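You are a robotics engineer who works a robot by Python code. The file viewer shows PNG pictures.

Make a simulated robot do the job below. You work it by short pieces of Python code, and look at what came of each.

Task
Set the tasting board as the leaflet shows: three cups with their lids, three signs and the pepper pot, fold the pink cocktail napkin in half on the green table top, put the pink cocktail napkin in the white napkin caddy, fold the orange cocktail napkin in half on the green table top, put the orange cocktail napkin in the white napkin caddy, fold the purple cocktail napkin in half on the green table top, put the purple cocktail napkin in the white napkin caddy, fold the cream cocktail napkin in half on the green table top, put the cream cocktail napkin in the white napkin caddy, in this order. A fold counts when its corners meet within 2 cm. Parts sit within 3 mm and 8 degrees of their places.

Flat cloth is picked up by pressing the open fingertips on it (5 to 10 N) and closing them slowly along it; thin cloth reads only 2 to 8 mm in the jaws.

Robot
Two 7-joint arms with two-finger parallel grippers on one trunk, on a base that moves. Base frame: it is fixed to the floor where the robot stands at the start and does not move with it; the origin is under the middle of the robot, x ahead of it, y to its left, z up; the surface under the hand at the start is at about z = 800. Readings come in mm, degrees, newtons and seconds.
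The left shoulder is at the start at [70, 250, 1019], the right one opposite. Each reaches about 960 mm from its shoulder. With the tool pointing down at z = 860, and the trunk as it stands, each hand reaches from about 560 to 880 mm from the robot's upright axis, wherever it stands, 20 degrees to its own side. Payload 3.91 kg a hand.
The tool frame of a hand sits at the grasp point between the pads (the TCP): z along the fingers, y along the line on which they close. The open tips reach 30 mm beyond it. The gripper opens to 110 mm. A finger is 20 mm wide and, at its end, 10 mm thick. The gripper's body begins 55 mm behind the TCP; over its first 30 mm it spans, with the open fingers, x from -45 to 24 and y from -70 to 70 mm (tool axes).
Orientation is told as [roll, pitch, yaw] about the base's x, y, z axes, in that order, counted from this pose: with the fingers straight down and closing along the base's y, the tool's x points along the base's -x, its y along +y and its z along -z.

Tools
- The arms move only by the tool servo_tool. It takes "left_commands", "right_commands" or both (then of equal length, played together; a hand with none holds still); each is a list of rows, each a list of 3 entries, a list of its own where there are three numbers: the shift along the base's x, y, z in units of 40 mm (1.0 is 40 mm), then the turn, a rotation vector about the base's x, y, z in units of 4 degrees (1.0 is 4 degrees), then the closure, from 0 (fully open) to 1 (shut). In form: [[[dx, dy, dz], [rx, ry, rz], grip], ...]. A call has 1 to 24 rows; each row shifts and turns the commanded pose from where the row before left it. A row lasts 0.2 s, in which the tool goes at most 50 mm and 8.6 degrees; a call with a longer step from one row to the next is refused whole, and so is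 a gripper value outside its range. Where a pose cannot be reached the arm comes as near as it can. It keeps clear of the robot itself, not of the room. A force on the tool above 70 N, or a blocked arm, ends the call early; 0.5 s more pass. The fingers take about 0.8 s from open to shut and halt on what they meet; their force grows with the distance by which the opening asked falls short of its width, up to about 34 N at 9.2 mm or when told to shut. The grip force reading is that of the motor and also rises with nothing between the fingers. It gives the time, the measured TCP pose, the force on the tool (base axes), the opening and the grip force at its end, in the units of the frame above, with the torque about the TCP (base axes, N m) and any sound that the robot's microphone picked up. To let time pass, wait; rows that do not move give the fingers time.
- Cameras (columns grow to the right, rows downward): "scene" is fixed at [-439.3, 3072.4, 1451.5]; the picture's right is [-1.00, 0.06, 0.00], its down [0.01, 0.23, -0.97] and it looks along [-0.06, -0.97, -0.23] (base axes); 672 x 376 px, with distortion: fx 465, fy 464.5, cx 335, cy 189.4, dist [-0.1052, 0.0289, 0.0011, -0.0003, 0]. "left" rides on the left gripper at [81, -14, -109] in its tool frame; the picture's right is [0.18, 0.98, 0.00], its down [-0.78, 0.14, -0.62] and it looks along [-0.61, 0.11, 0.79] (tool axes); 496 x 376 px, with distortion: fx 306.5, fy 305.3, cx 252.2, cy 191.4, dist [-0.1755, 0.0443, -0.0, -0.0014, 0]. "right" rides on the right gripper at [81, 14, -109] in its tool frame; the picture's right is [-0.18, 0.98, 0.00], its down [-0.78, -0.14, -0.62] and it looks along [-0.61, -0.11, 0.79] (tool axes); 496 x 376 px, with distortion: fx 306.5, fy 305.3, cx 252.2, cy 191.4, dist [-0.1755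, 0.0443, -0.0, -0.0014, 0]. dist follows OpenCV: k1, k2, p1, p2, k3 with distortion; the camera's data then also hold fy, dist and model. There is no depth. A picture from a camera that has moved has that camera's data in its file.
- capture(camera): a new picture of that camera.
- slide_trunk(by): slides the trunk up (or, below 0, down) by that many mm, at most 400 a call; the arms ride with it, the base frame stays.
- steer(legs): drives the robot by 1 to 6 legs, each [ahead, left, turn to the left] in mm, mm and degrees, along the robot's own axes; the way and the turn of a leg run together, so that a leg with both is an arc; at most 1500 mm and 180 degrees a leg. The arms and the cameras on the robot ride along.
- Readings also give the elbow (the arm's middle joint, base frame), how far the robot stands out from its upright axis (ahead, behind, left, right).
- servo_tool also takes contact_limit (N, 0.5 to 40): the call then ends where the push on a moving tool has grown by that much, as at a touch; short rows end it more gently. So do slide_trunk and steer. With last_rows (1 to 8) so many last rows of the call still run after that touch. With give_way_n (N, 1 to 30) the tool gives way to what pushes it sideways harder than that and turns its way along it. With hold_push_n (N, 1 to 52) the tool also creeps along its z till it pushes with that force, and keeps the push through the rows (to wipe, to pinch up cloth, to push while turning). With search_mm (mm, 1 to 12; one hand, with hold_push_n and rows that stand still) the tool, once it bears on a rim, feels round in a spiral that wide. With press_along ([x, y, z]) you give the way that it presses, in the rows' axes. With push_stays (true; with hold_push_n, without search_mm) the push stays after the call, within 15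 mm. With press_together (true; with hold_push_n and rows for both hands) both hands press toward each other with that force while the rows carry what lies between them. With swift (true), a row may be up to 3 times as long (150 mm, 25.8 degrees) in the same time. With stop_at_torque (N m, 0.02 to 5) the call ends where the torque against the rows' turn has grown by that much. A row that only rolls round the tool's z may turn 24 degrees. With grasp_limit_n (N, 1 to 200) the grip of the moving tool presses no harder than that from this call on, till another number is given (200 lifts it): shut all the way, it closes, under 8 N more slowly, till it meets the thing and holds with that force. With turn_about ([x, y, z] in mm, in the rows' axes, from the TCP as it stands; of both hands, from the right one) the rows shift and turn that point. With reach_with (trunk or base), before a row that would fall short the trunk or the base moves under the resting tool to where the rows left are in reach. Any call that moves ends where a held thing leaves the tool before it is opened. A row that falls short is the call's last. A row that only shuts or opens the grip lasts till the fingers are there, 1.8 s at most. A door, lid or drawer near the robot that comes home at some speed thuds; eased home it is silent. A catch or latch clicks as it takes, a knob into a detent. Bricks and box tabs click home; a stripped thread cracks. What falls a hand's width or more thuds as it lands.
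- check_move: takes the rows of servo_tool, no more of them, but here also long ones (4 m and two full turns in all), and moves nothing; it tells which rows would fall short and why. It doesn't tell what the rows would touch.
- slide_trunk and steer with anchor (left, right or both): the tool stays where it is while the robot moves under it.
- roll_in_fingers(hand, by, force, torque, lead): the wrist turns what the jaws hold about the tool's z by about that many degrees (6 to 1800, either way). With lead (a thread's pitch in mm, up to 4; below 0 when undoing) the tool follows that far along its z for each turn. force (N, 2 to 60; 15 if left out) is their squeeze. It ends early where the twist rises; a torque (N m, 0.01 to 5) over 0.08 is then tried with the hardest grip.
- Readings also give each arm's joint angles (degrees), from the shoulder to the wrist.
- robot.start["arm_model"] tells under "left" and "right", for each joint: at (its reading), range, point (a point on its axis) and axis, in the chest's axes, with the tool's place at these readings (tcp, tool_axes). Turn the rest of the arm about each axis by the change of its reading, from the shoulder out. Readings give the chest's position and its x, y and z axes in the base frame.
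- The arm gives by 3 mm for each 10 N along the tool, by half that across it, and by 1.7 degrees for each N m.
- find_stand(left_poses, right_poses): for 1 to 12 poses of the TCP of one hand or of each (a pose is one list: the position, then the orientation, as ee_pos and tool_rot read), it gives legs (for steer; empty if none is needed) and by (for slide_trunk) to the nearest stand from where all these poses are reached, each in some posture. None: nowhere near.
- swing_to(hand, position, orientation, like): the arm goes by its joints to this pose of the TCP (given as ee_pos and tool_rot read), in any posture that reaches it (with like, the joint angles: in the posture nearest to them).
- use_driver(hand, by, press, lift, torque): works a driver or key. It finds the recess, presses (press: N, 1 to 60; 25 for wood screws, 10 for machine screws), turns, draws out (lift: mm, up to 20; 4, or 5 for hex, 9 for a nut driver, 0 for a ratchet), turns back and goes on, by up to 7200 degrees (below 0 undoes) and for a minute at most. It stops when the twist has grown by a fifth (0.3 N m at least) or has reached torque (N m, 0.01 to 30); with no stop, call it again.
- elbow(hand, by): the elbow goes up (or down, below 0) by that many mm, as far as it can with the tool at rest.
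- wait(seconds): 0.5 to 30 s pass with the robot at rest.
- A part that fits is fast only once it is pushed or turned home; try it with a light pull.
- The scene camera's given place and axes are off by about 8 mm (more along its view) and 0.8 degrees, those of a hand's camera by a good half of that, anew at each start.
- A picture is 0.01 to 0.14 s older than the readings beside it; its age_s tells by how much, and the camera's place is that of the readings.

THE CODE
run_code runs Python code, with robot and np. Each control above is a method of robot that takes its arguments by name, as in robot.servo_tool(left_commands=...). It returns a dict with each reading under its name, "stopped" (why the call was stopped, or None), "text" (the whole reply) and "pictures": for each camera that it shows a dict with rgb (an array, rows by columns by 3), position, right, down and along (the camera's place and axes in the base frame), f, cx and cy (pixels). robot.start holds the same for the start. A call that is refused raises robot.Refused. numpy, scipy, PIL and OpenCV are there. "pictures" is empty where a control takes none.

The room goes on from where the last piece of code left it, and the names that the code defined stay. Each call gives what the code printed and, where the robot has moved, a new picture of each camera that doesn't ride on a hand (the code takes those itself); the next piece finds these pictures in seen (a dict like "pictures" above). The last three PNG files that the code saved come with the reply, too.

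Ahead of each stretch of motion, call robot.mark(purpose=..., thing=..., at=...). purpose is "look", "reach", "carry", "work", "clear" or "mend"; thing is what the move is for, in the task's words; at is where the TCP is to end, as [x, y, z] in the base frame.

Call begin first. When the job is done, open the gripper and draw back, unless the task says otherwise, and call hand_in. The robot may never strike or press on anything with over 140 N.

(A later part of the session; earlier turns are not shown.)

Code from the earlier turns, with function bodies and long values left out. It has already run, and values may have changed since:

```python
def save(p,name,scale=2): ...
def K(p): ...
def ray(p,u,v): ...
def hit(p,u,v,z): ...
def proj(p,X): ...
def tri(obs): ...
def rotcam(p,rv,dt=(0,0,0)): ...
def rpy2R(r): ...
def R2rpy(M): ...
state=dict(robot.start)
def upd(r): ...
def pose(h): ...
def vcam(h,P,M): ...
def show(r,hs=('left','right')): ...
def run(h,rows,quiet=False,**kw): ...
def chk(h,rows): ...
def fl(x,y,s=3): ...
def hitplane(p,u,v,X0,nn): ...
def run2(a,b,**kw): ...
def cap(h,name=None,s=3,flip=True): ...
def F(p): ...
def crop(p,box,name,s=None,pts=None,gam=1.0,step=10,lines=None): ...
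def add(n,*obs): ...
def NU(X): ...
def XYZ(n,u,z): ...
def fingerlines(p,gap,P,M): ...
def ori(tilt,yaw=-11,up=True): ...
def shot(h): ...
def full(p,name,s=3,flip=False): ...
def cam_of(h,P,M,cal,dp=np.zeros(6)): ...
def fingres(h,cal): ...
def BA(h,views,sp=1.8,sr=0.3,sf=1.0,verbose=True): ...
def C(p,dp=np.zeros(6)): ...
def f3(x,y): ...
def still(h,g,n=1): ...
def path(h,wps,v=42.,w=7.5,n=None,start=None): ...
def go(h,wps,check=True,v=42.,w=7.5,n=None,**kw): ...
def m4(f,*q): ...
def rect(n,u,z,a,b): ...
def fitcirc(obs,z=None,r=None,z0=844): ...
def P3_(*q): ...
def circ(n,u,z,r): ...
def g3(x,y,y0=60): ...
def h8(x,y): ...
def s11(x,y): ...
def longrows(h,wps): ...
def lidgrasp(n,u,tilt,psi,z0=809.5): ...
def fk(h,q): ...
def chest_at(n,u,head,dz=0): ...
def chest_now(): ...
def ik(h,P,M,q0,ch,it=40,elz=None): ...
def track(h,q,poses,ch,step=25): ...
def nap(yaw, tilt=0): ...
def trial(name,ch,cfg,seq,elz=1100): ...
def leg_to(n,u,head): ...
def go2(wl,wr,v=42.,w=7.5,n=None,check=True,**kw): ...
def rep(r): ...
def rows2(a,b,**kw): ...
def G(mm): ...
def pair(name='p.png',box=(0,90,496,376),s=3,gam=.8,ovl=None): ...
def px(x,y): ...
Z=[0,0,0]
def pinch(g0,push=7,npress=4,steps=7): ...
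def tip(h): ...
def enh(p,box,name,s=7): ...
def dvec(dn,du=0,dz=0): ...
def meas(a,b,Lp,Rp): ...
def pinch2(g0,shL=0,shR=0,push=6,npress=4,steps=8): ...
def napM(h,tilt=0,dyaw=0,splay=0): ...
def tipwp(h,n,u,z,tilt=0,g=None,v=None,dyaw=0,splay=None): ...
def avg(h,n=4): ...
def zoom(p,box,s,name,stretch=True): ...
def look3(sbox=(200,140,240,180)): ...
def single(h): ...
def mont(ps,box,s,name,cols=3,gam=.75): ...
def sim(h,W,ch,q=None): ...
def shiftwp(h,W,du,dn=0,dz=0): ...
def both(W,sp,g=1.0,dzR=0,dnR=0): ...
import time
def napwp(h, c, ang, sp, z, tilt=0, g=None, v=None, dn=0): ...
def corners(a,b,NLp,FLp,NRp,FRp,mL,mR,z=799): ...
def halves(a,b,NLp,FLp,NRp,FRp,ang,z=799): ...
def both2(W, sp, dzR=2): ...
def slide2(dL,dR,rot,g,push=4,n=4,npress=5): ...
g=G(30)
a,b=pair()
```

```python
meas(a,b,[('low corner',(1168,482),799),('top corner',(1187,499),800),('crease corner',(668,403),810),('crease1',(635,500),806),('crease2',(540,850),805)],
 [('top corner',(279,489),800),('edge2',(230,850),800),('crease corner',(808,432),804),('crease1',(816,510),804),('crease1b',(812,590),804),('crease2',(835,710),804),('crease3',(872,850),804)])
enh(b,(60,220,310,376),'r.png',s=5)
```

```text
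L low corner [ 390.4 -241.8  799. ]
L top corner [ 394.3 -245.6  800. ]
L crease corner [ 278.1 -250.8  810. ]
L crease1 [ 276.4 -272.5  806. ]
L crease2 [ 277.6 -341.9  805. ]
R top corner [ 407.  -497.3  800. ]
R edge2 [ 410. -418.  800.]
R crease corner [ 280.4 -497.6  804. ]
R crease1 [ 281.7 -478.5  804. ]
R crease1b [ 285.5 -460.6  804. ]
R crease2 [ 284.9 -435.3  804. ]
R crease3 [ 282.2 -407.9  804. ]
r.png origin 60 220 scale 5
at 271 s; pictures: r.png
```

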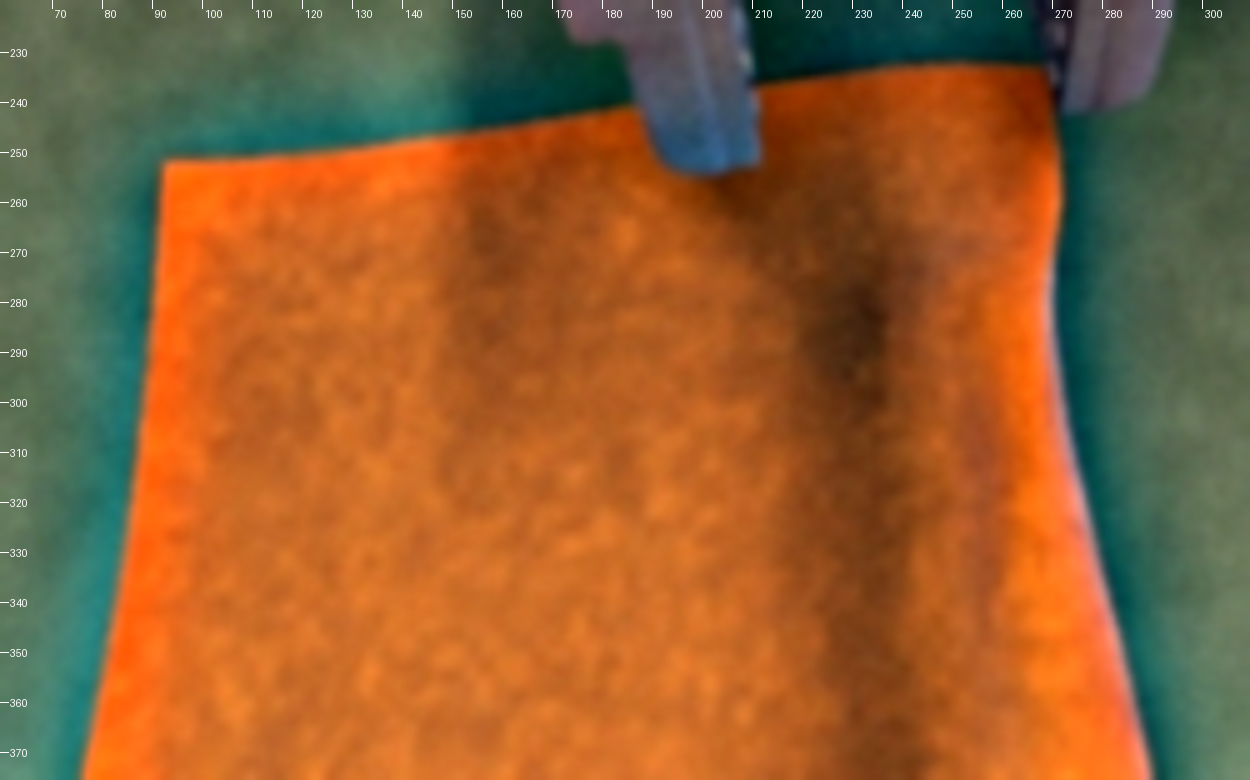

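```python
robot.mark(purpose='reach',thing='orange cocktail napkin',at=list(map(float,tipwp('left',279.5,-266,801,0)[0])))
g0=27;g=G(g0)
r=go2([tipwp('left',279.5,-266,824,0,g,22,dyaw=1.5),tipwp('left',279.5,-266,804,0,g,10,dyaw=1.5)],[tipwp('right',285,-479.5,826,0,g,22,dyaw=1.5),tipwp('right',285,-479.5,806.5,0,g,10,dyaw=1.5)])
r=pinch2(g0,2,2,push=7,npress=4,steps=6)
a,b=pair()
print(tip('left'),tip('right'))
```

```text
t 272.5 stopped None
  left [ 278.9 -264.1  834.1] [0.1, 3.8, 80.7] F [-0.7  0.1 -0.2] gap 26.6 gf 0.0 elb [ 295.  119. 1011.] J [ 88.  12. -88. 109. -92.  88.   8.]
  right [ 284.7 -481.4  836.1] [0.1, 4.1, -99.7] F [-0.   0.1  0.2] gap 26.6 gf 0.0 elb [  86. -808. 1023.] J [ 90.  66. -89. 127. -88.  87. -30.]
t 276.2 stopped None
  left [ 280.1 -264.3  830.7] [0.3, 3.9, 80.3] F [-2.7 -0.2  8.9] gap 1.9 gf 34.5 elb [ 295.  120. 1009.] J [ 88.  12. -88. 109. -92.  88.   7.]
  right [ 286.1 -480.5  833.1] [0.0, 3.9, -99.6] F [-1.8  1.7  6.9] gap 1.9 gf 34.0 elb [  88. -807. 1021.] J [ 89.  66. -89. 127. -88.  87. -30.]
[ 280.  -266.4  800.8] [ 286.1 -478.5  803.2]
at 276 s; pictures: scene, l.png, r.png
```

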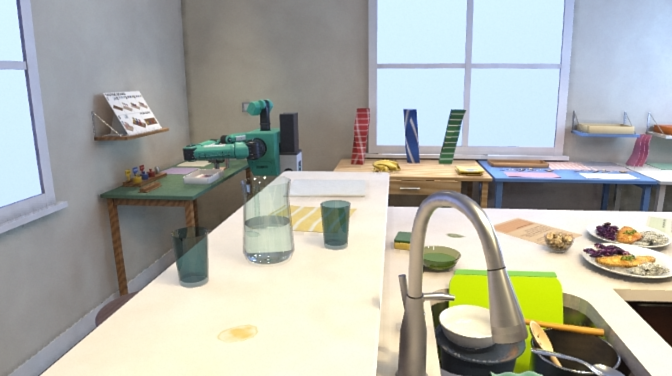

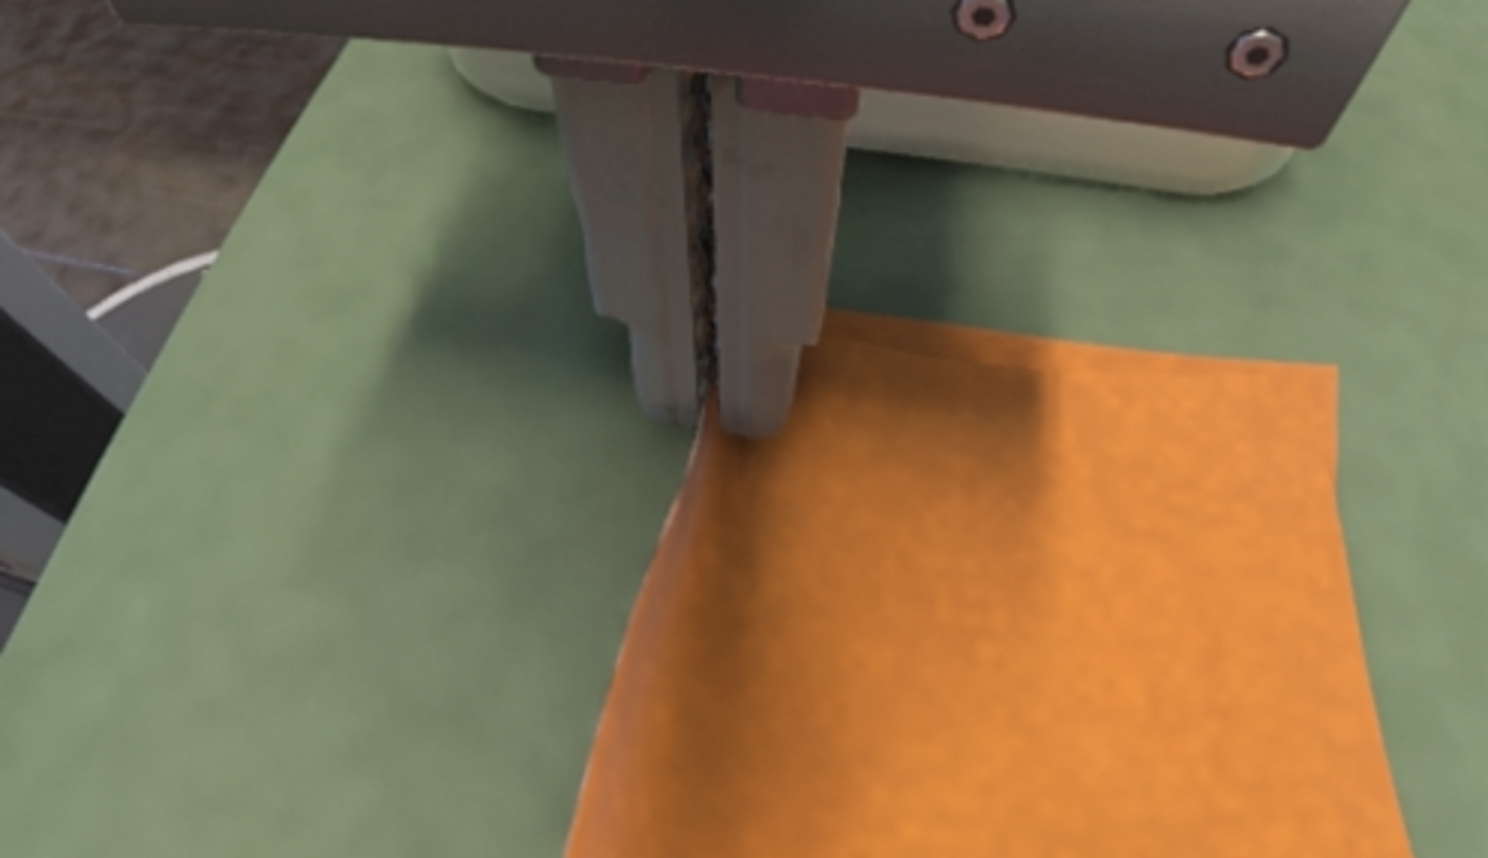

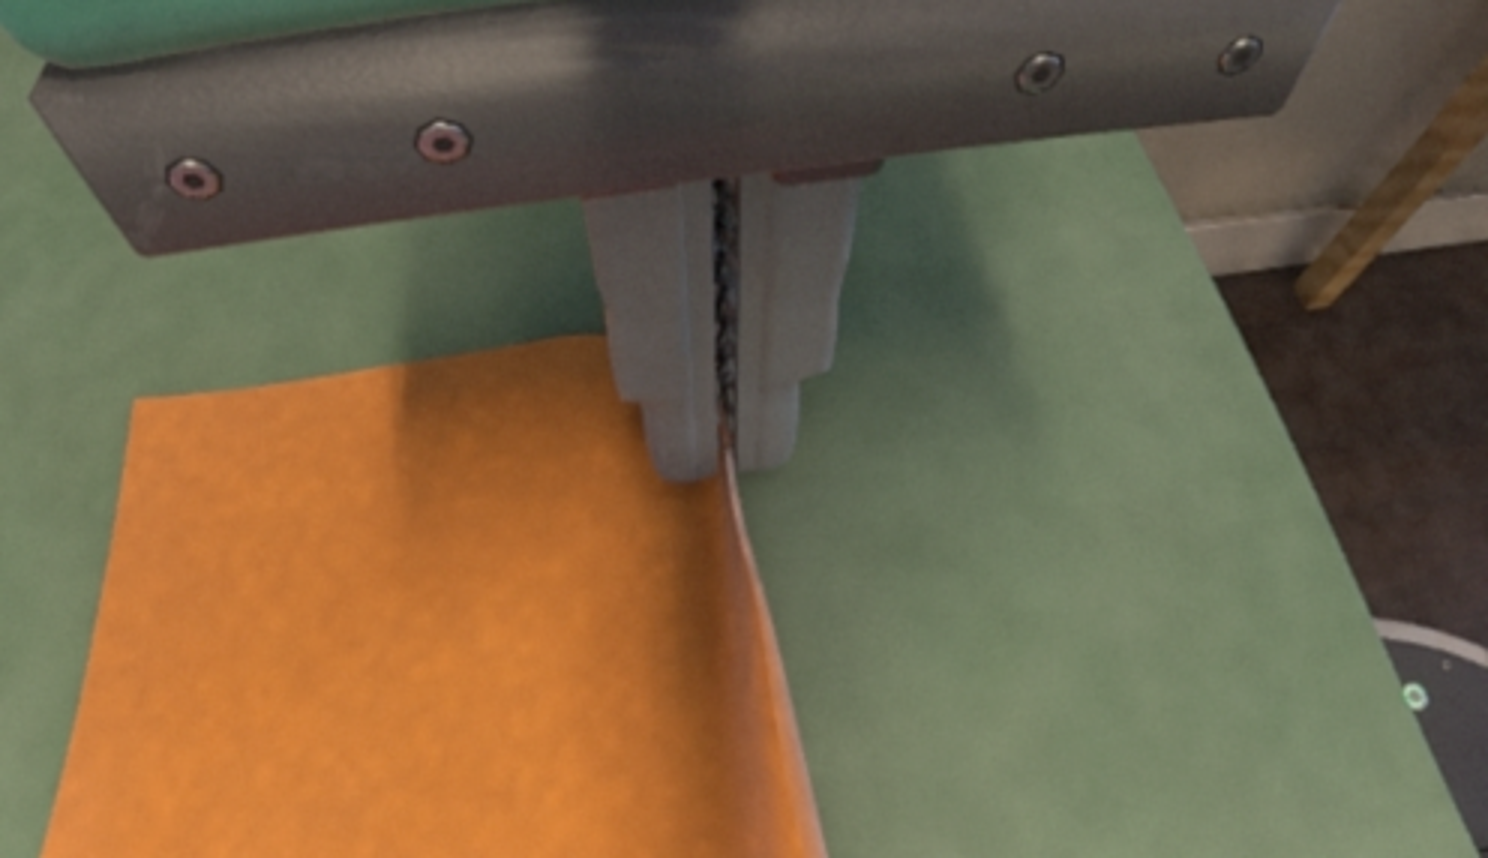

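```python
meas(a,b,[('low corner',(1337,366),799),('edge',(1336,490),800)],[('top corner',(135,400),800)])
robot.mark(purpose='carry',thing='orange cocktail napkin',at=list(map(float,tipwp('left',349,50,824,-5)[0])))
c0=(tip('left')[:2]+tip('right')[:2])/2;sp=float(np.linalg.norm(tip('left')[:2]-tip('right')[:2]))+0.3;print(c0,sp)
W=[(c0[0]+3,c0[1],1.6,830,0,14),(c0[0]+25,c0[1],1.6,900,0,26),(312,-360,1.6,965,0,30),(295,-297,1.6,988,0,32),(245,-117,1.6,988,0,32),(236,-56,1.6,975,0,20)]
r=go2(*both2(W,sp))
time.sleep(0.8)
a,b=pair()
print(tip('left'),tip('right'))
```

```text
L low corner [ 389.9 -243.4  799. ]
L edge [ 385.2 -269.   800. ]
R top corner [ 397.3 -499.1  800. ]
[ 283.  -372.4] 212.5199758965999
t 280.6 stopped None
  left [ 233.1   53.9 1001.4] [-0.1, 4.2, 80.7] F [-0.7 -1.9 -0.4] gap 1.9 gf 33.9 elb [ 103.  392. 1068.] J [100.  61. -70. 129. -66. 104. -16.]
  right [ 239.3 -162.6 1005.2] [-0.2, 4.1, -99.6] F [-0.2  1.9  0.1] gap 1.9 gf 34.1 elb [ 273. -544. 1153.] J [109.  17. -82. 112. -68.  91.   7.]
[233.2  51.7 971.5] [ 239.2 -160.5  975.3]
at 281 s; pictures: scene, l.png, r.png
```

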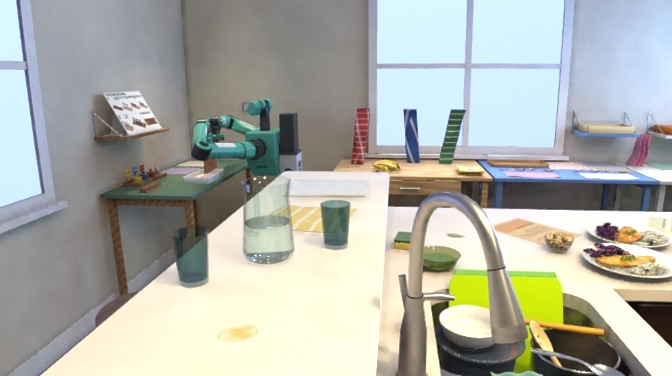

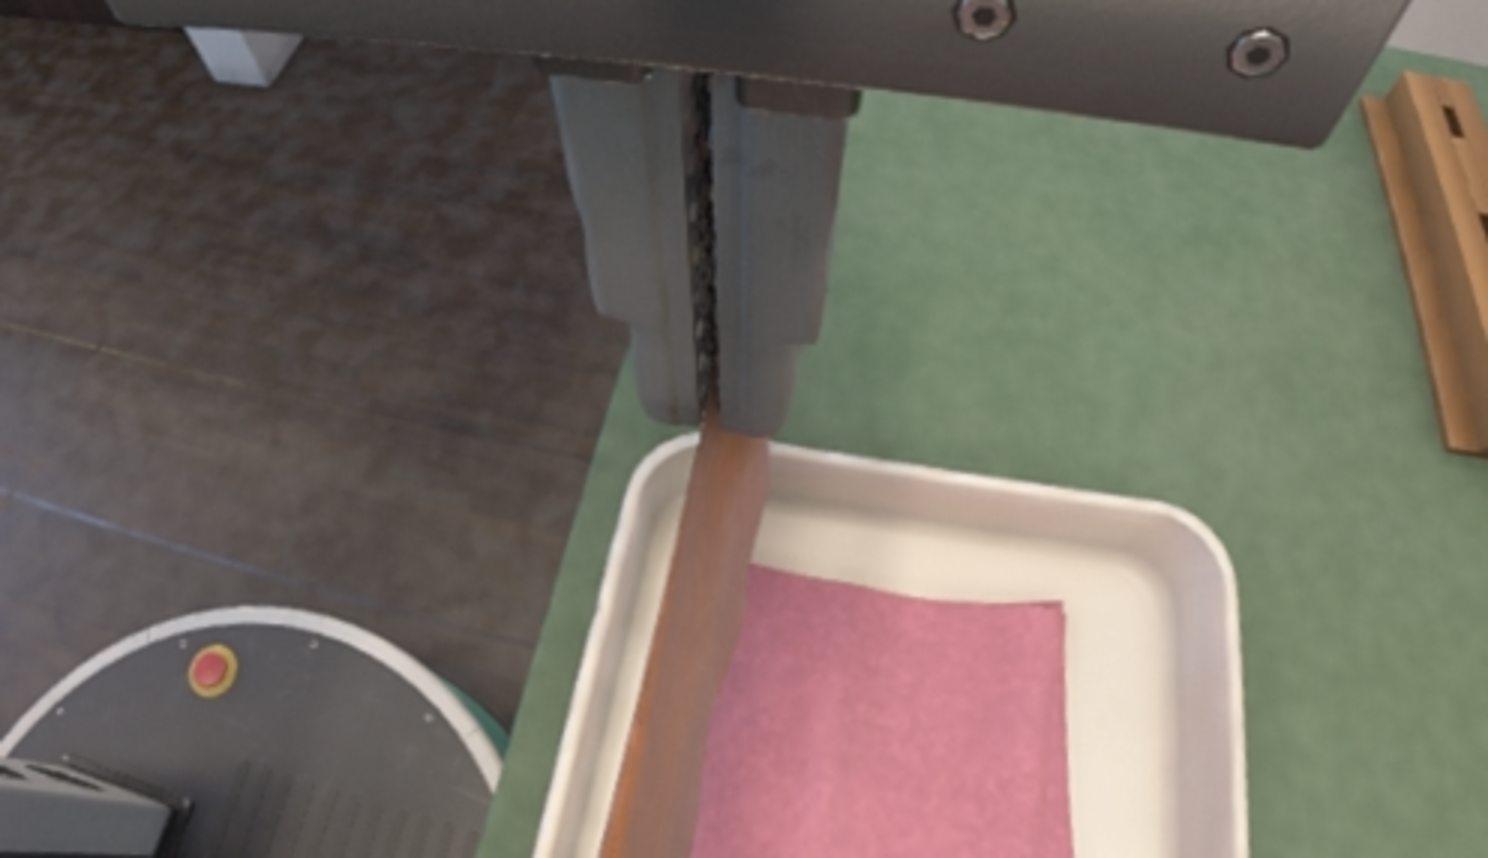

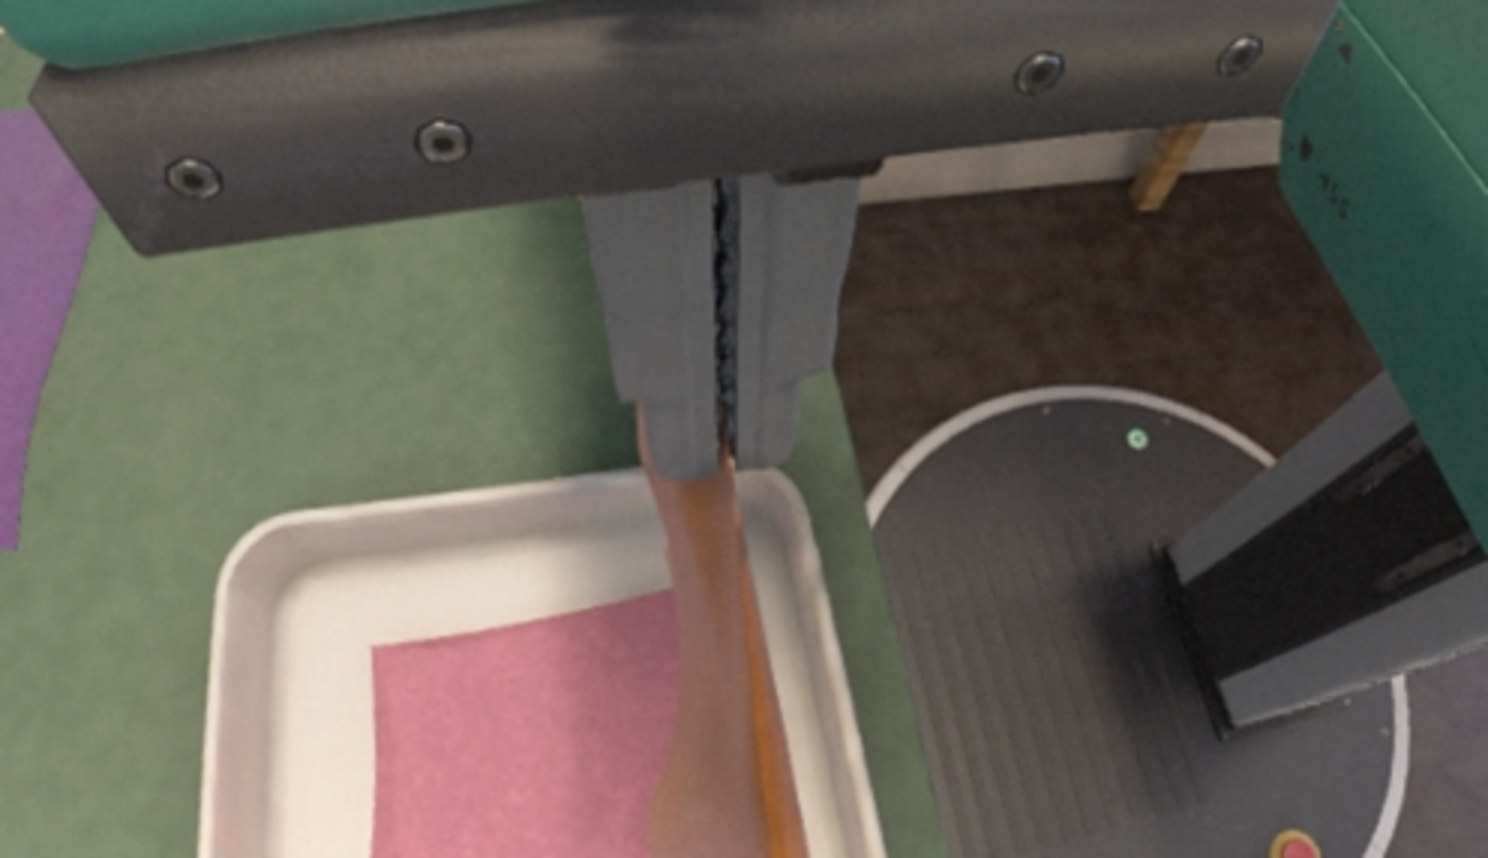

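```python
r=go2(*both2([(232,-56,1.6,928,0,22)],sp,dzR=4))
W=[(264,-56,1.6,914,0,12),(297,-56,1.6,892,-1,16),(329,-56,1.6,859,-3,20),(352,-56,1.6,822,-4,18)]
r=go2(*both2(W,sp,dzR=3))
a,b=pair()
print(tip('left'),tip('right'))
```

```text
t 282.0 stopped None
  left [229.5  51.7 957.8] [0.1, 3.8, 80.7] F [-0.5 -1.6 -0.5] gap 1.9 gf 34.0 elb [  99.  396. 1050.] J [ 96.  62. -72. 132. -71. 101. -16.]
  right [ 235.3 -164.6  961.3] [-0.2, 4.0, -99.6] F [-0.2  1.9  0.5] gap 1.9 gf 33.4 elb [ 279. -547. 1131.] J [106.  17. -84. 116. -73.  88.   9.]
t 284.9 stopped None
  left [351.1  52.7 852.1] [3.8, 4.1, 81.0] F [-0.7 -1.6 -0.6] gap 1.9 gf 33.5 elb [ 146.  366. 1005.] J [ 85.  54. -80. 113. -86.  94. -30.]
  right [ 356.8 -164.6  854.5] [-3.4, 3.7, -99.4] F [-0.3  2.   0.4] gap 1.9 gf 33.6 elb [ 294. -541. 1058.] J [ 95.  16. -93.  98. -81.  85. -10.]
[349.2  50.5 822.2] [ 354.9 -162.8  824.6]
at 285 s; pictures: scene, l.png, r.png
```

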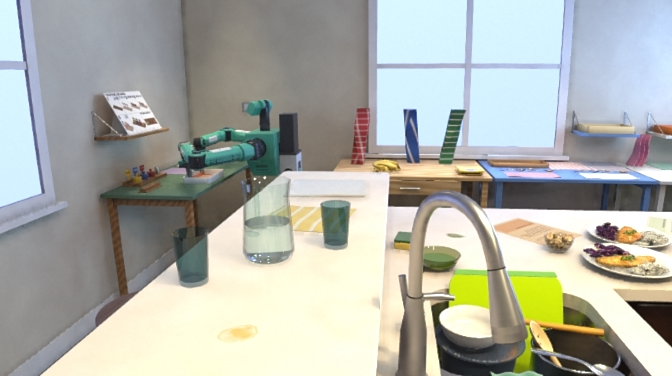

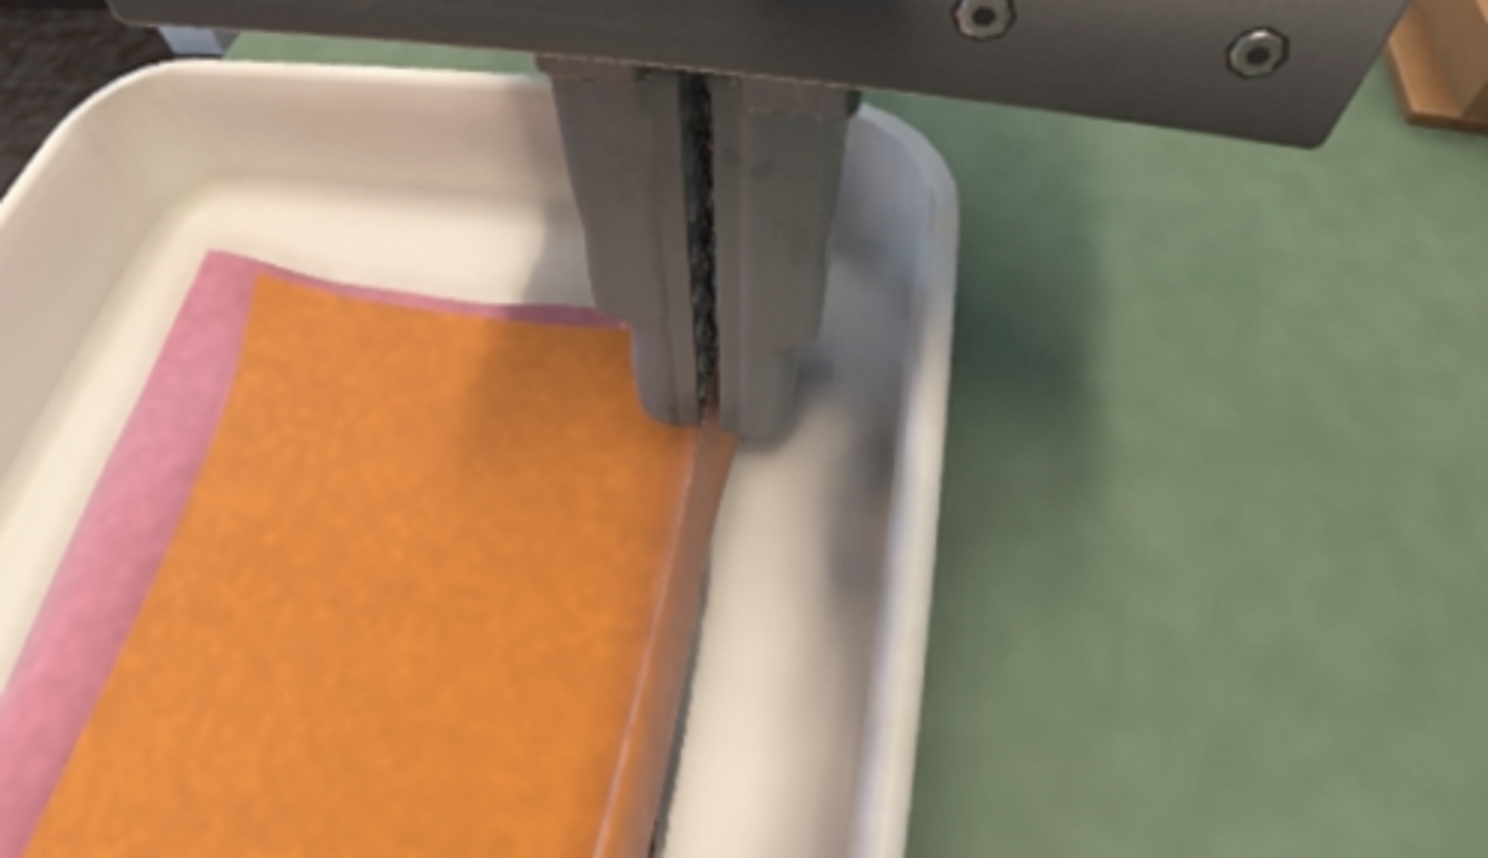

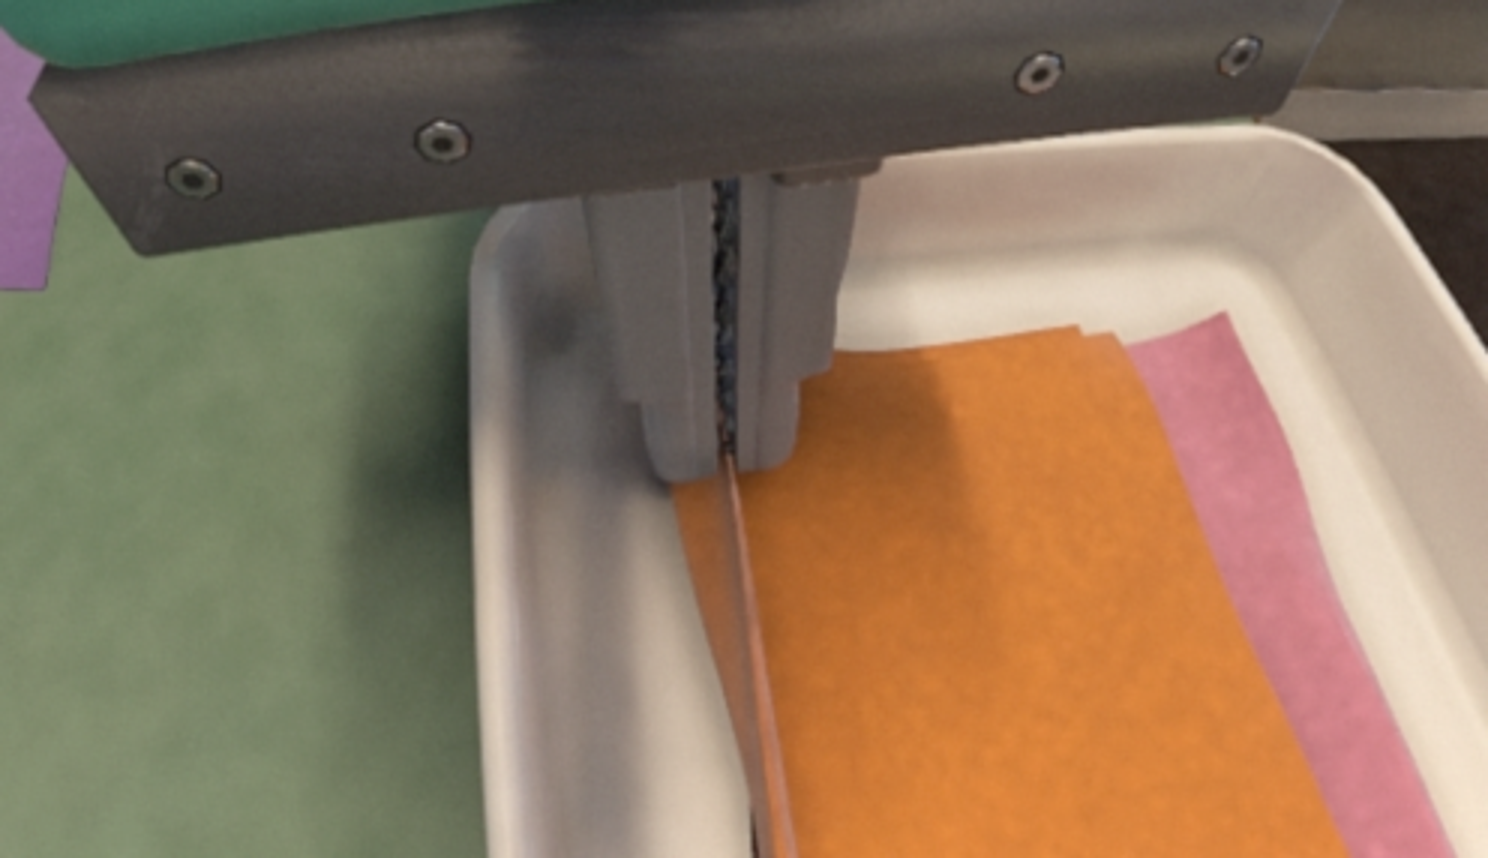

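```python
meas(a,b,[('top corner',(257,277),808)],[('top corner',(1112,334),806),('low corner',(1078,326),805)])
robot.mark(purpose='clear',thing='orange cocktail napkin',at=list(map(float,tipwp('left',335,50,880,0)[0])))
W=[(350,-56,1.6,826,-4,4,G(18)),(345,-56,1.6,852,-2,18,G(24)),(340,-58,1,880,0,22,G(30))]
r=go2(*both2(W,sp+3,dzR=3))
a,b=pair()
```

```text
L top corner [238.3  65.5 808. ]
R top corner [ 261.8 -183.   806. ]
R low corner [ 268.6 -186.5  805. ]
t 287.3 stopped None
  left [338.1  50.1 910.1] [0.0, 4.0, 80.0] F [-0.5 -0.2 -0.6] gap 28.9 gf 0.0 elb [ 141.  371. 1030.] J [ 90.  56. -78. 116. -82.  98. -28.]
  right [ 343.1 -169.   912.7] [-0.3, 3.9, -100.2] F [-0.1  0.2  0.3] gap 28.9 gf 0.0 elb [ 286. -550. 1094.] J [100.  18. -90. 102. -79.  87.  -6.]
at 287 s; pictures: scene, l.png, r.png
```

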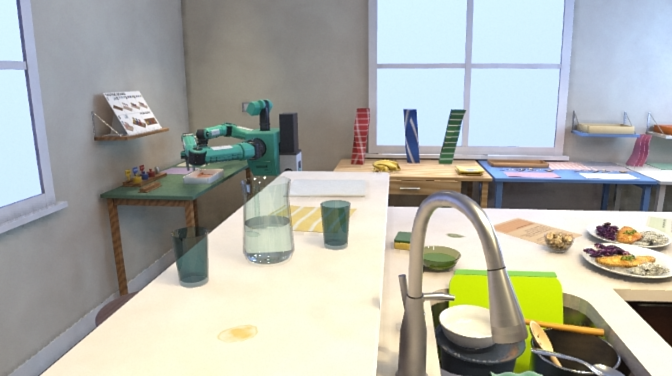

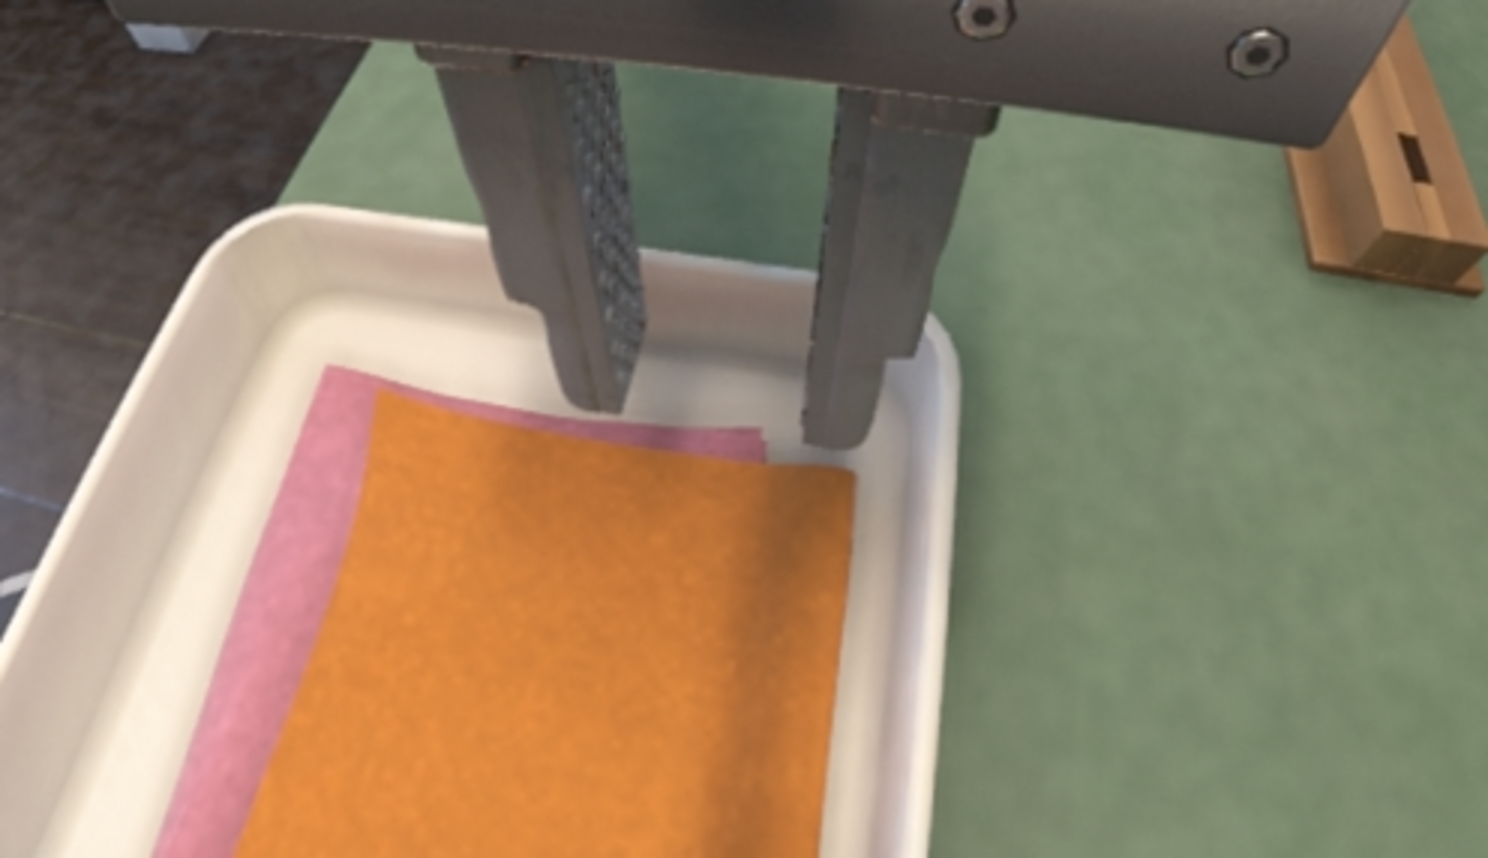

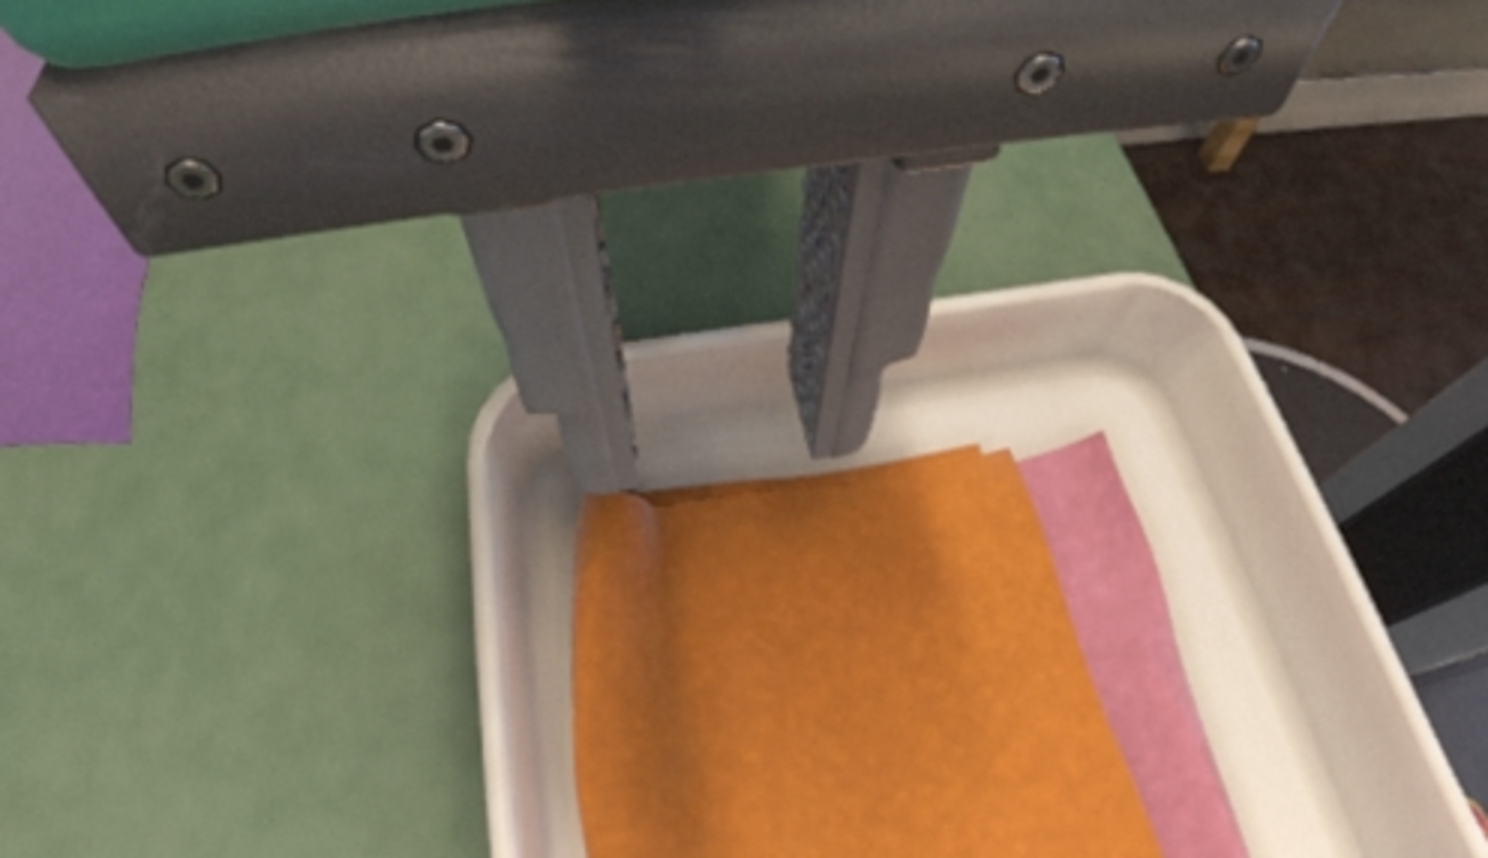

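```python
meas(a,b,[('top corner',(378,390),808),('crease corner',(855,472),809),('edge2',(235,850),807),('crease2',(820,850),807),('pink crease corner',(327,366),806),('pink top',(762,429),806),('pink low',(766,441),803)],
 [('top corner',(1010,450),806),('low corner',(977,445),805),('crease corner',(585,495),807),('pink crease corner',(1103,432),806),('edge2',(1158,850),806),('crease2',(586,850),807)])
enh(a,(95,195,300,376),'l.png',s=6)
```

```text
L top corner [240.5  65.2 808. ]
L crease corner [365.9  65.9 809. ]
L edge2 [248.7 -47.9 807. ]
L crease2 [370.1 -18.7 807. ]
L pink crease corner [221.9  70.  806. ]
L pink top [341.6  74.6 806. ]
L pink low [343.   72.9 803. ]
R top corner [ 260.8 -182.7  806. ]
R low corner [ 268.9 -186.1  805. ]
R crease corner [ 373.3 -187.6  807. ]
R pink crease corner [ 233.  -183.2  806. ]
R edge2 [256.2 -80.6 806. ]
R crease2 [ 381.1 -104.5  807. ]
l.png origin 95 195 scale 6
at 287 s; pictures: l.png
```

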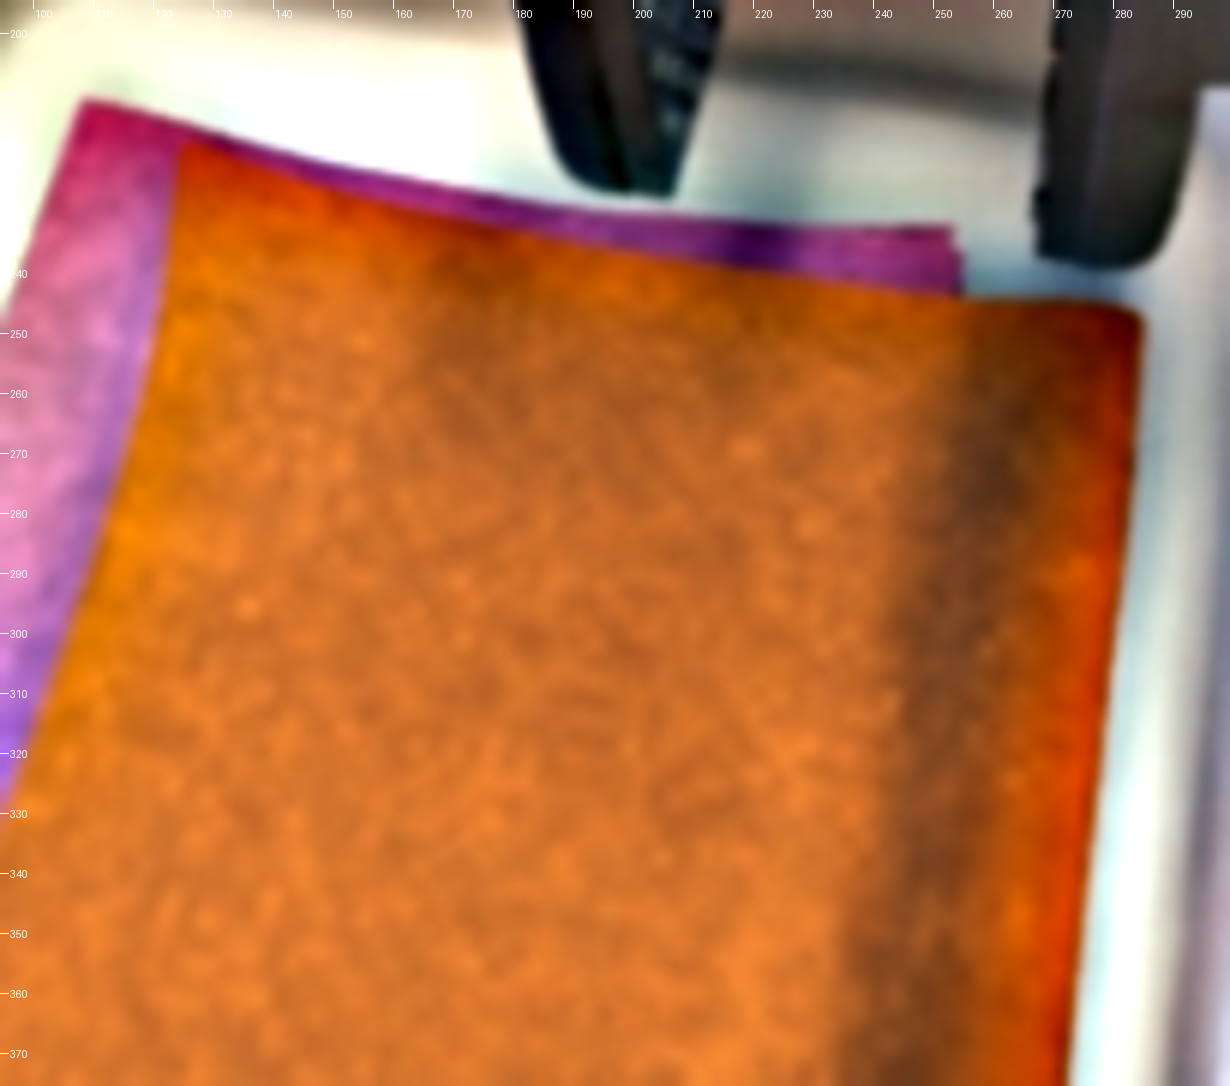

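```python
for (bn,bu) in[(-125,-285),(-115,-290)]:
    ch=chest_at(bn,bu,-11);print(bn,bu,NU(chest_now()[0]),NU(ch[0]))
    for h in('left','right'):
        sim(h,[napwp(h,(400,-200),0,218,885),napwp(h,(620,-350),0,216,870),napwp(h,(628,-350),0,214,801),napwp(h,(545,-355),0,214,905),napwp(h,(520,-355),0,214,935),napwp(h,(350,-355),0,214,813,8),napwp(h,(335,-355),0,214,801,0),napwp(h,(350,-300),0,214,985),napwp(h,(362,-56),1.6,214,975),napwp(h,(245,-56),1.6,214,828,3)],ch)
```

```text
-125 -285 [-162.9 -200.3 1023.2] [-125. -285. 1019.]
left [400. -89. 915.] J [ 91.  47. -79. 111. -83.  98. -25.] err 0.0 elb [ 230.  245. 1030.] margin 17 umin 245
left [ 620. -240.  900.] J [ 93.   9. -83.  52. -90.  95. -46.] err 0.0 elb [ 340.   11. 1040.] margin 17 umin 11
left [ 628. -241.  831.] J [ 88.   8. -85.  51. -92.  90. -48.] err 0.0 elb [ 341.    6. 1006.] margin 22 umin 6
left [ 545. -246.  935.] J [ 94.  16. -81.  73. -87.  98. -33.] err 0.0 elb [ 330.   60. 1052.] margin 17 umin 19
left [ 520. -246.  965.] J [ 96.  18. -79.  77. -85. 100. -29.] err 0.0 elb [ 326.   70. 1066.] margin 15 umin 66
left [ 346. -246.  843.] J [ 87.  28. -86. 119. -98.  90.   0.] err 0.0 elb [ 305.  137. 1004.] margin 16 umin 84
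left [ 335. -246.  831.] J [ 85.  28. -85. 116. -92.  90.  -2.] err 0.0 elb [304. 136. 992.] margin 25 umin 136
left [ 350. -191. 1015.] J [100.  33. -73. 111. -73. 104.  -8.] err 0.0 elb [ 283.  167. 1086.] margin 11 umin 141
left [ 359.   53. 1005.] J [ 96.  64. -69. 112. -74. 110. -36.] err 0.0 elb [ 132.  319. 1045.] margin 5 umin 187
left [240.  53. 858.] J [ 82.  83. -76. 139. -86.  90. -32.] err 0.0 elb [   9.  362. 1014.] margin 5 umin 327
right [ 400. -311.  915.] J [100.  25. -90. 103. -79.  88. -11.] err 0.0 elb [ 307. -683. 1088.] margin 27 umin -683
right [ 620. -460.  900.] J [ 97.  24. -92.  61. -82.  91. -53.] err 0.0 elb [ 313. -679. 1064.] margin 24 umin -703
right [ 628. -459.  831.] J [ 92.  23. -93.  59. -84.  86. -54.] err 0.0 elb [ 317. -674. 1030.] margin 25 umin -678
right [ 545. -464.  935.] J [100.  33. -91.  80. -80.  93. -42.] err 0.0 elb [ 282. -735. 1081.] margin 22 umin -735
right [ 520. -464.  965.] J [103.  35. -89.  85. -78.  96. -39.] err 0.0 elb [ 273. -747. 1095.] margin 19 umin -747
right [ 346. -464.  843.] J [ 96.  51. -95. 127. -94.  82. -14.] err 0.0 elb [ 209. -831. 1046.] margin 17 umin -831
right [ 335. -464.  831.] J [ 94.  50. -95. 124. -87.  83. -16.] err 0.0 elb [ 214. -827. 1040.] margin 19 umin -829
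right [ 350. -409. 1015.] J [110.  39. -84. 113. -68.  96. -14.] err 0.0 elb [ 245. -770. 1131.] margin 19 umin -821
right [ 365. -165. 1005.] J [109.   4. -87.  89. -70.  91.  -6.] err 0.0 elb [ 319. -544. 1155.] margin 19 umin -750
right [ 246. -165.  858.] J [103.   3. -96. 112. -84.  77.  17.] err 0.0 elb [ 333. -531. 1108.] margin 26 umin -549
-115 -290 [-162.9 -200.3 1023.2] [-115. -290. 1019.]
left [400. -89. 915.] J [ 91.  48. -78. 113. -82.  98. -24.] err 0.0 elb [ 233.  247. 1030.] margin 17 umin 247
left [ 620. -240.  900.] J [ 92.  11. -83.  56. -90.  95. -44.] err 0.0 elb [ 348.   20. 1039.] margin 17 umin 20
left [ 628. -241.  831.] J [ 87.  11. -85.  55. -92.  90. -46.] err 0.0 elb [ 349.   15. 1004.] margin 22 umin 15
left [ 545. -246.  935.] J [ 94.  18. -81.  76. -87.  98. -31.] err 0.0 elb [ 338.   66. 1051.] margin 17 umin 27
left [ 520. -246.  965.] J [ 96.  19. -79.  80. -84. 100. -28.] err 0.0 elb [ 334.   75. 1065.] margin 15 umin 70
left [ 346. -246.  843.] J [ 87.  29. -86. 121. -98.  90.   1.] err 0.0 elb [ 312.  137. 1004.] margin 16 umin 87
left [ 335. -246.  831.] J [ 85.  29. -85. 118. -92.  90.  -1.] err 0.0 elb [312. 136. 992.] margin 24 umin 136
left [ 350. -191. 1015.] J [100.  34. -73. 113. -72. 104.  -7.] err 0.0 elb [ 289.  168. 1086.] margin 11 umin 142
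left [ 359.   53. 1005.] J [ 96.  66. -69. 114. -74. 110. -36.] err 0.0 elb [ 133.  319. 1044.] margin 5 umin 189
left [240.  53. 858.] J [ 82.  85. -76. 141. -86.  90. -33.] err 0.0 elb [   5.  359. 1016.] margin 3 umin 326
right [ 400. -311.  915.] J [101.  24. -90. 105. -79.  88. -10.] err 0.0 elb [ 318. -685. 1089.] margin 27 umin -685
right [ 620. -460.  900.] J [ 97.  25. -92.  64. -82.  91. -51.] err 0.0 elb [ 320. -690. 1064.] margin 24 umin -710
right [ 628. -459.  831.] J [ 92.  24. -93.  63. -84.  86. -52.] err 0.0 elb [ 325. -685. 1031.] margin 26 umin -689
right [ 545. -464.  935.] J [100.  34. -90.  83. -79.  93. -40.] err 0.0 elb [ 291. -743. 1082.] margin 22 umin -743
right [ 520. -464.  965.] J [103.  36. -89.  87. -77.  95. -37.] err 0.0 elb [ 281. -754. 1095.] margin 20 umin -754
right [ 346. -464.  843.] J [ 96.  51. -95. 128. -94.  82. -12.] err 0.0 elb [ 221. -834. 1046.] margin 16 umin -834
right [ 335. -464.  831.] J [ 94.  50. -95. 126. -88.  83. -14.] err 0.0 elb [ 225. -831. 1040.] margin 17 umin -832
right [ 350. -409. 1015.] J [110.  39. -84. 114. -67.  96. -12.] err 0.0 elb [ 256. -773. 1133.] margin 19 umin -825
right [ 365. -165. 1005.] J [110.   4. -86.  90. -70.  91.  -4.] err 0.0 elb [ 328. -545. 1157.] margin 20 umin -753
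right [ 246. -165.  858.] J [103.   1. -96. 113. -84.  77.  19.] err 0.0 elb [ 342. -528. 1111.] margin 24 umin -549
at 287 s; pictures: none, as the robot has not moved
```

```python
robot.mark(purpose='reach',thing='purple cocktail napkin',at=list(map(float,tipwp('left',626,-243,801,0)[0])))
lg=leg_to(-130,-280,-11);print(lg)
r=upd(robot.steer(legs=[lg]));rep(r);print(state['robot x, y, heading'],NU(chest_now()[0]))
g=G(40)
tl=tip('left');tr=tip('right');c1=(tl[:2]+tr[:2])/2
W=[(480,-335,0,872,0,40,g),(570,-350,0,858,0,36,g),(625,-350,0,850,0,26,g)]
r=go2(*both2(W,218))
a,b=pair()
```

```text
[37.44164596810475, -81.86607515015568, -0.3000000000000007]
t 288.8 stopped None
  left [379.  -34.1 909.9] [0.0, 4.0, 79.7] F [-0.3  0.  -0.3] gap 28.9 gf 0.0 elb [ 181.  287. 1029.] J [ 90.  56. -78. 116. -82.  97. -28.]
  right [ 381.4 -254.4  912.8] [-0.3, 4.1, -100.4] F [-0.2  0.1  0.3] gap 28.9 gf 0.0 elb [ 323. -635. 1094.] J [100.  18. -90. 102. -79.  87.  -6.]
[-177.1, -252.8, -11.1] [-124.  -282.3 1023. ]
t 292.3 stopped None
  left [ 624.9 -238.2  880.2] [0.2, 3.9, 79.3] F [-0.7 -0.2 -0.3] gap 40.0 gf 0.0 elb [ 339.   13. 1035.] J [ 91.   9. -83.  53. -90.  94. -46.]
  right [ 624.7 -459.9  881.9] [-0.1, 3.9, -100.9] F [-0.1  0.2  0.3] gap 39.6 gf 0.1 elb [ 314. -681. 1056.] J [ 95.  25. -91.  62. -84.  90. -53.]
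at 292 s; pictures: scene, l.png, r.png
```

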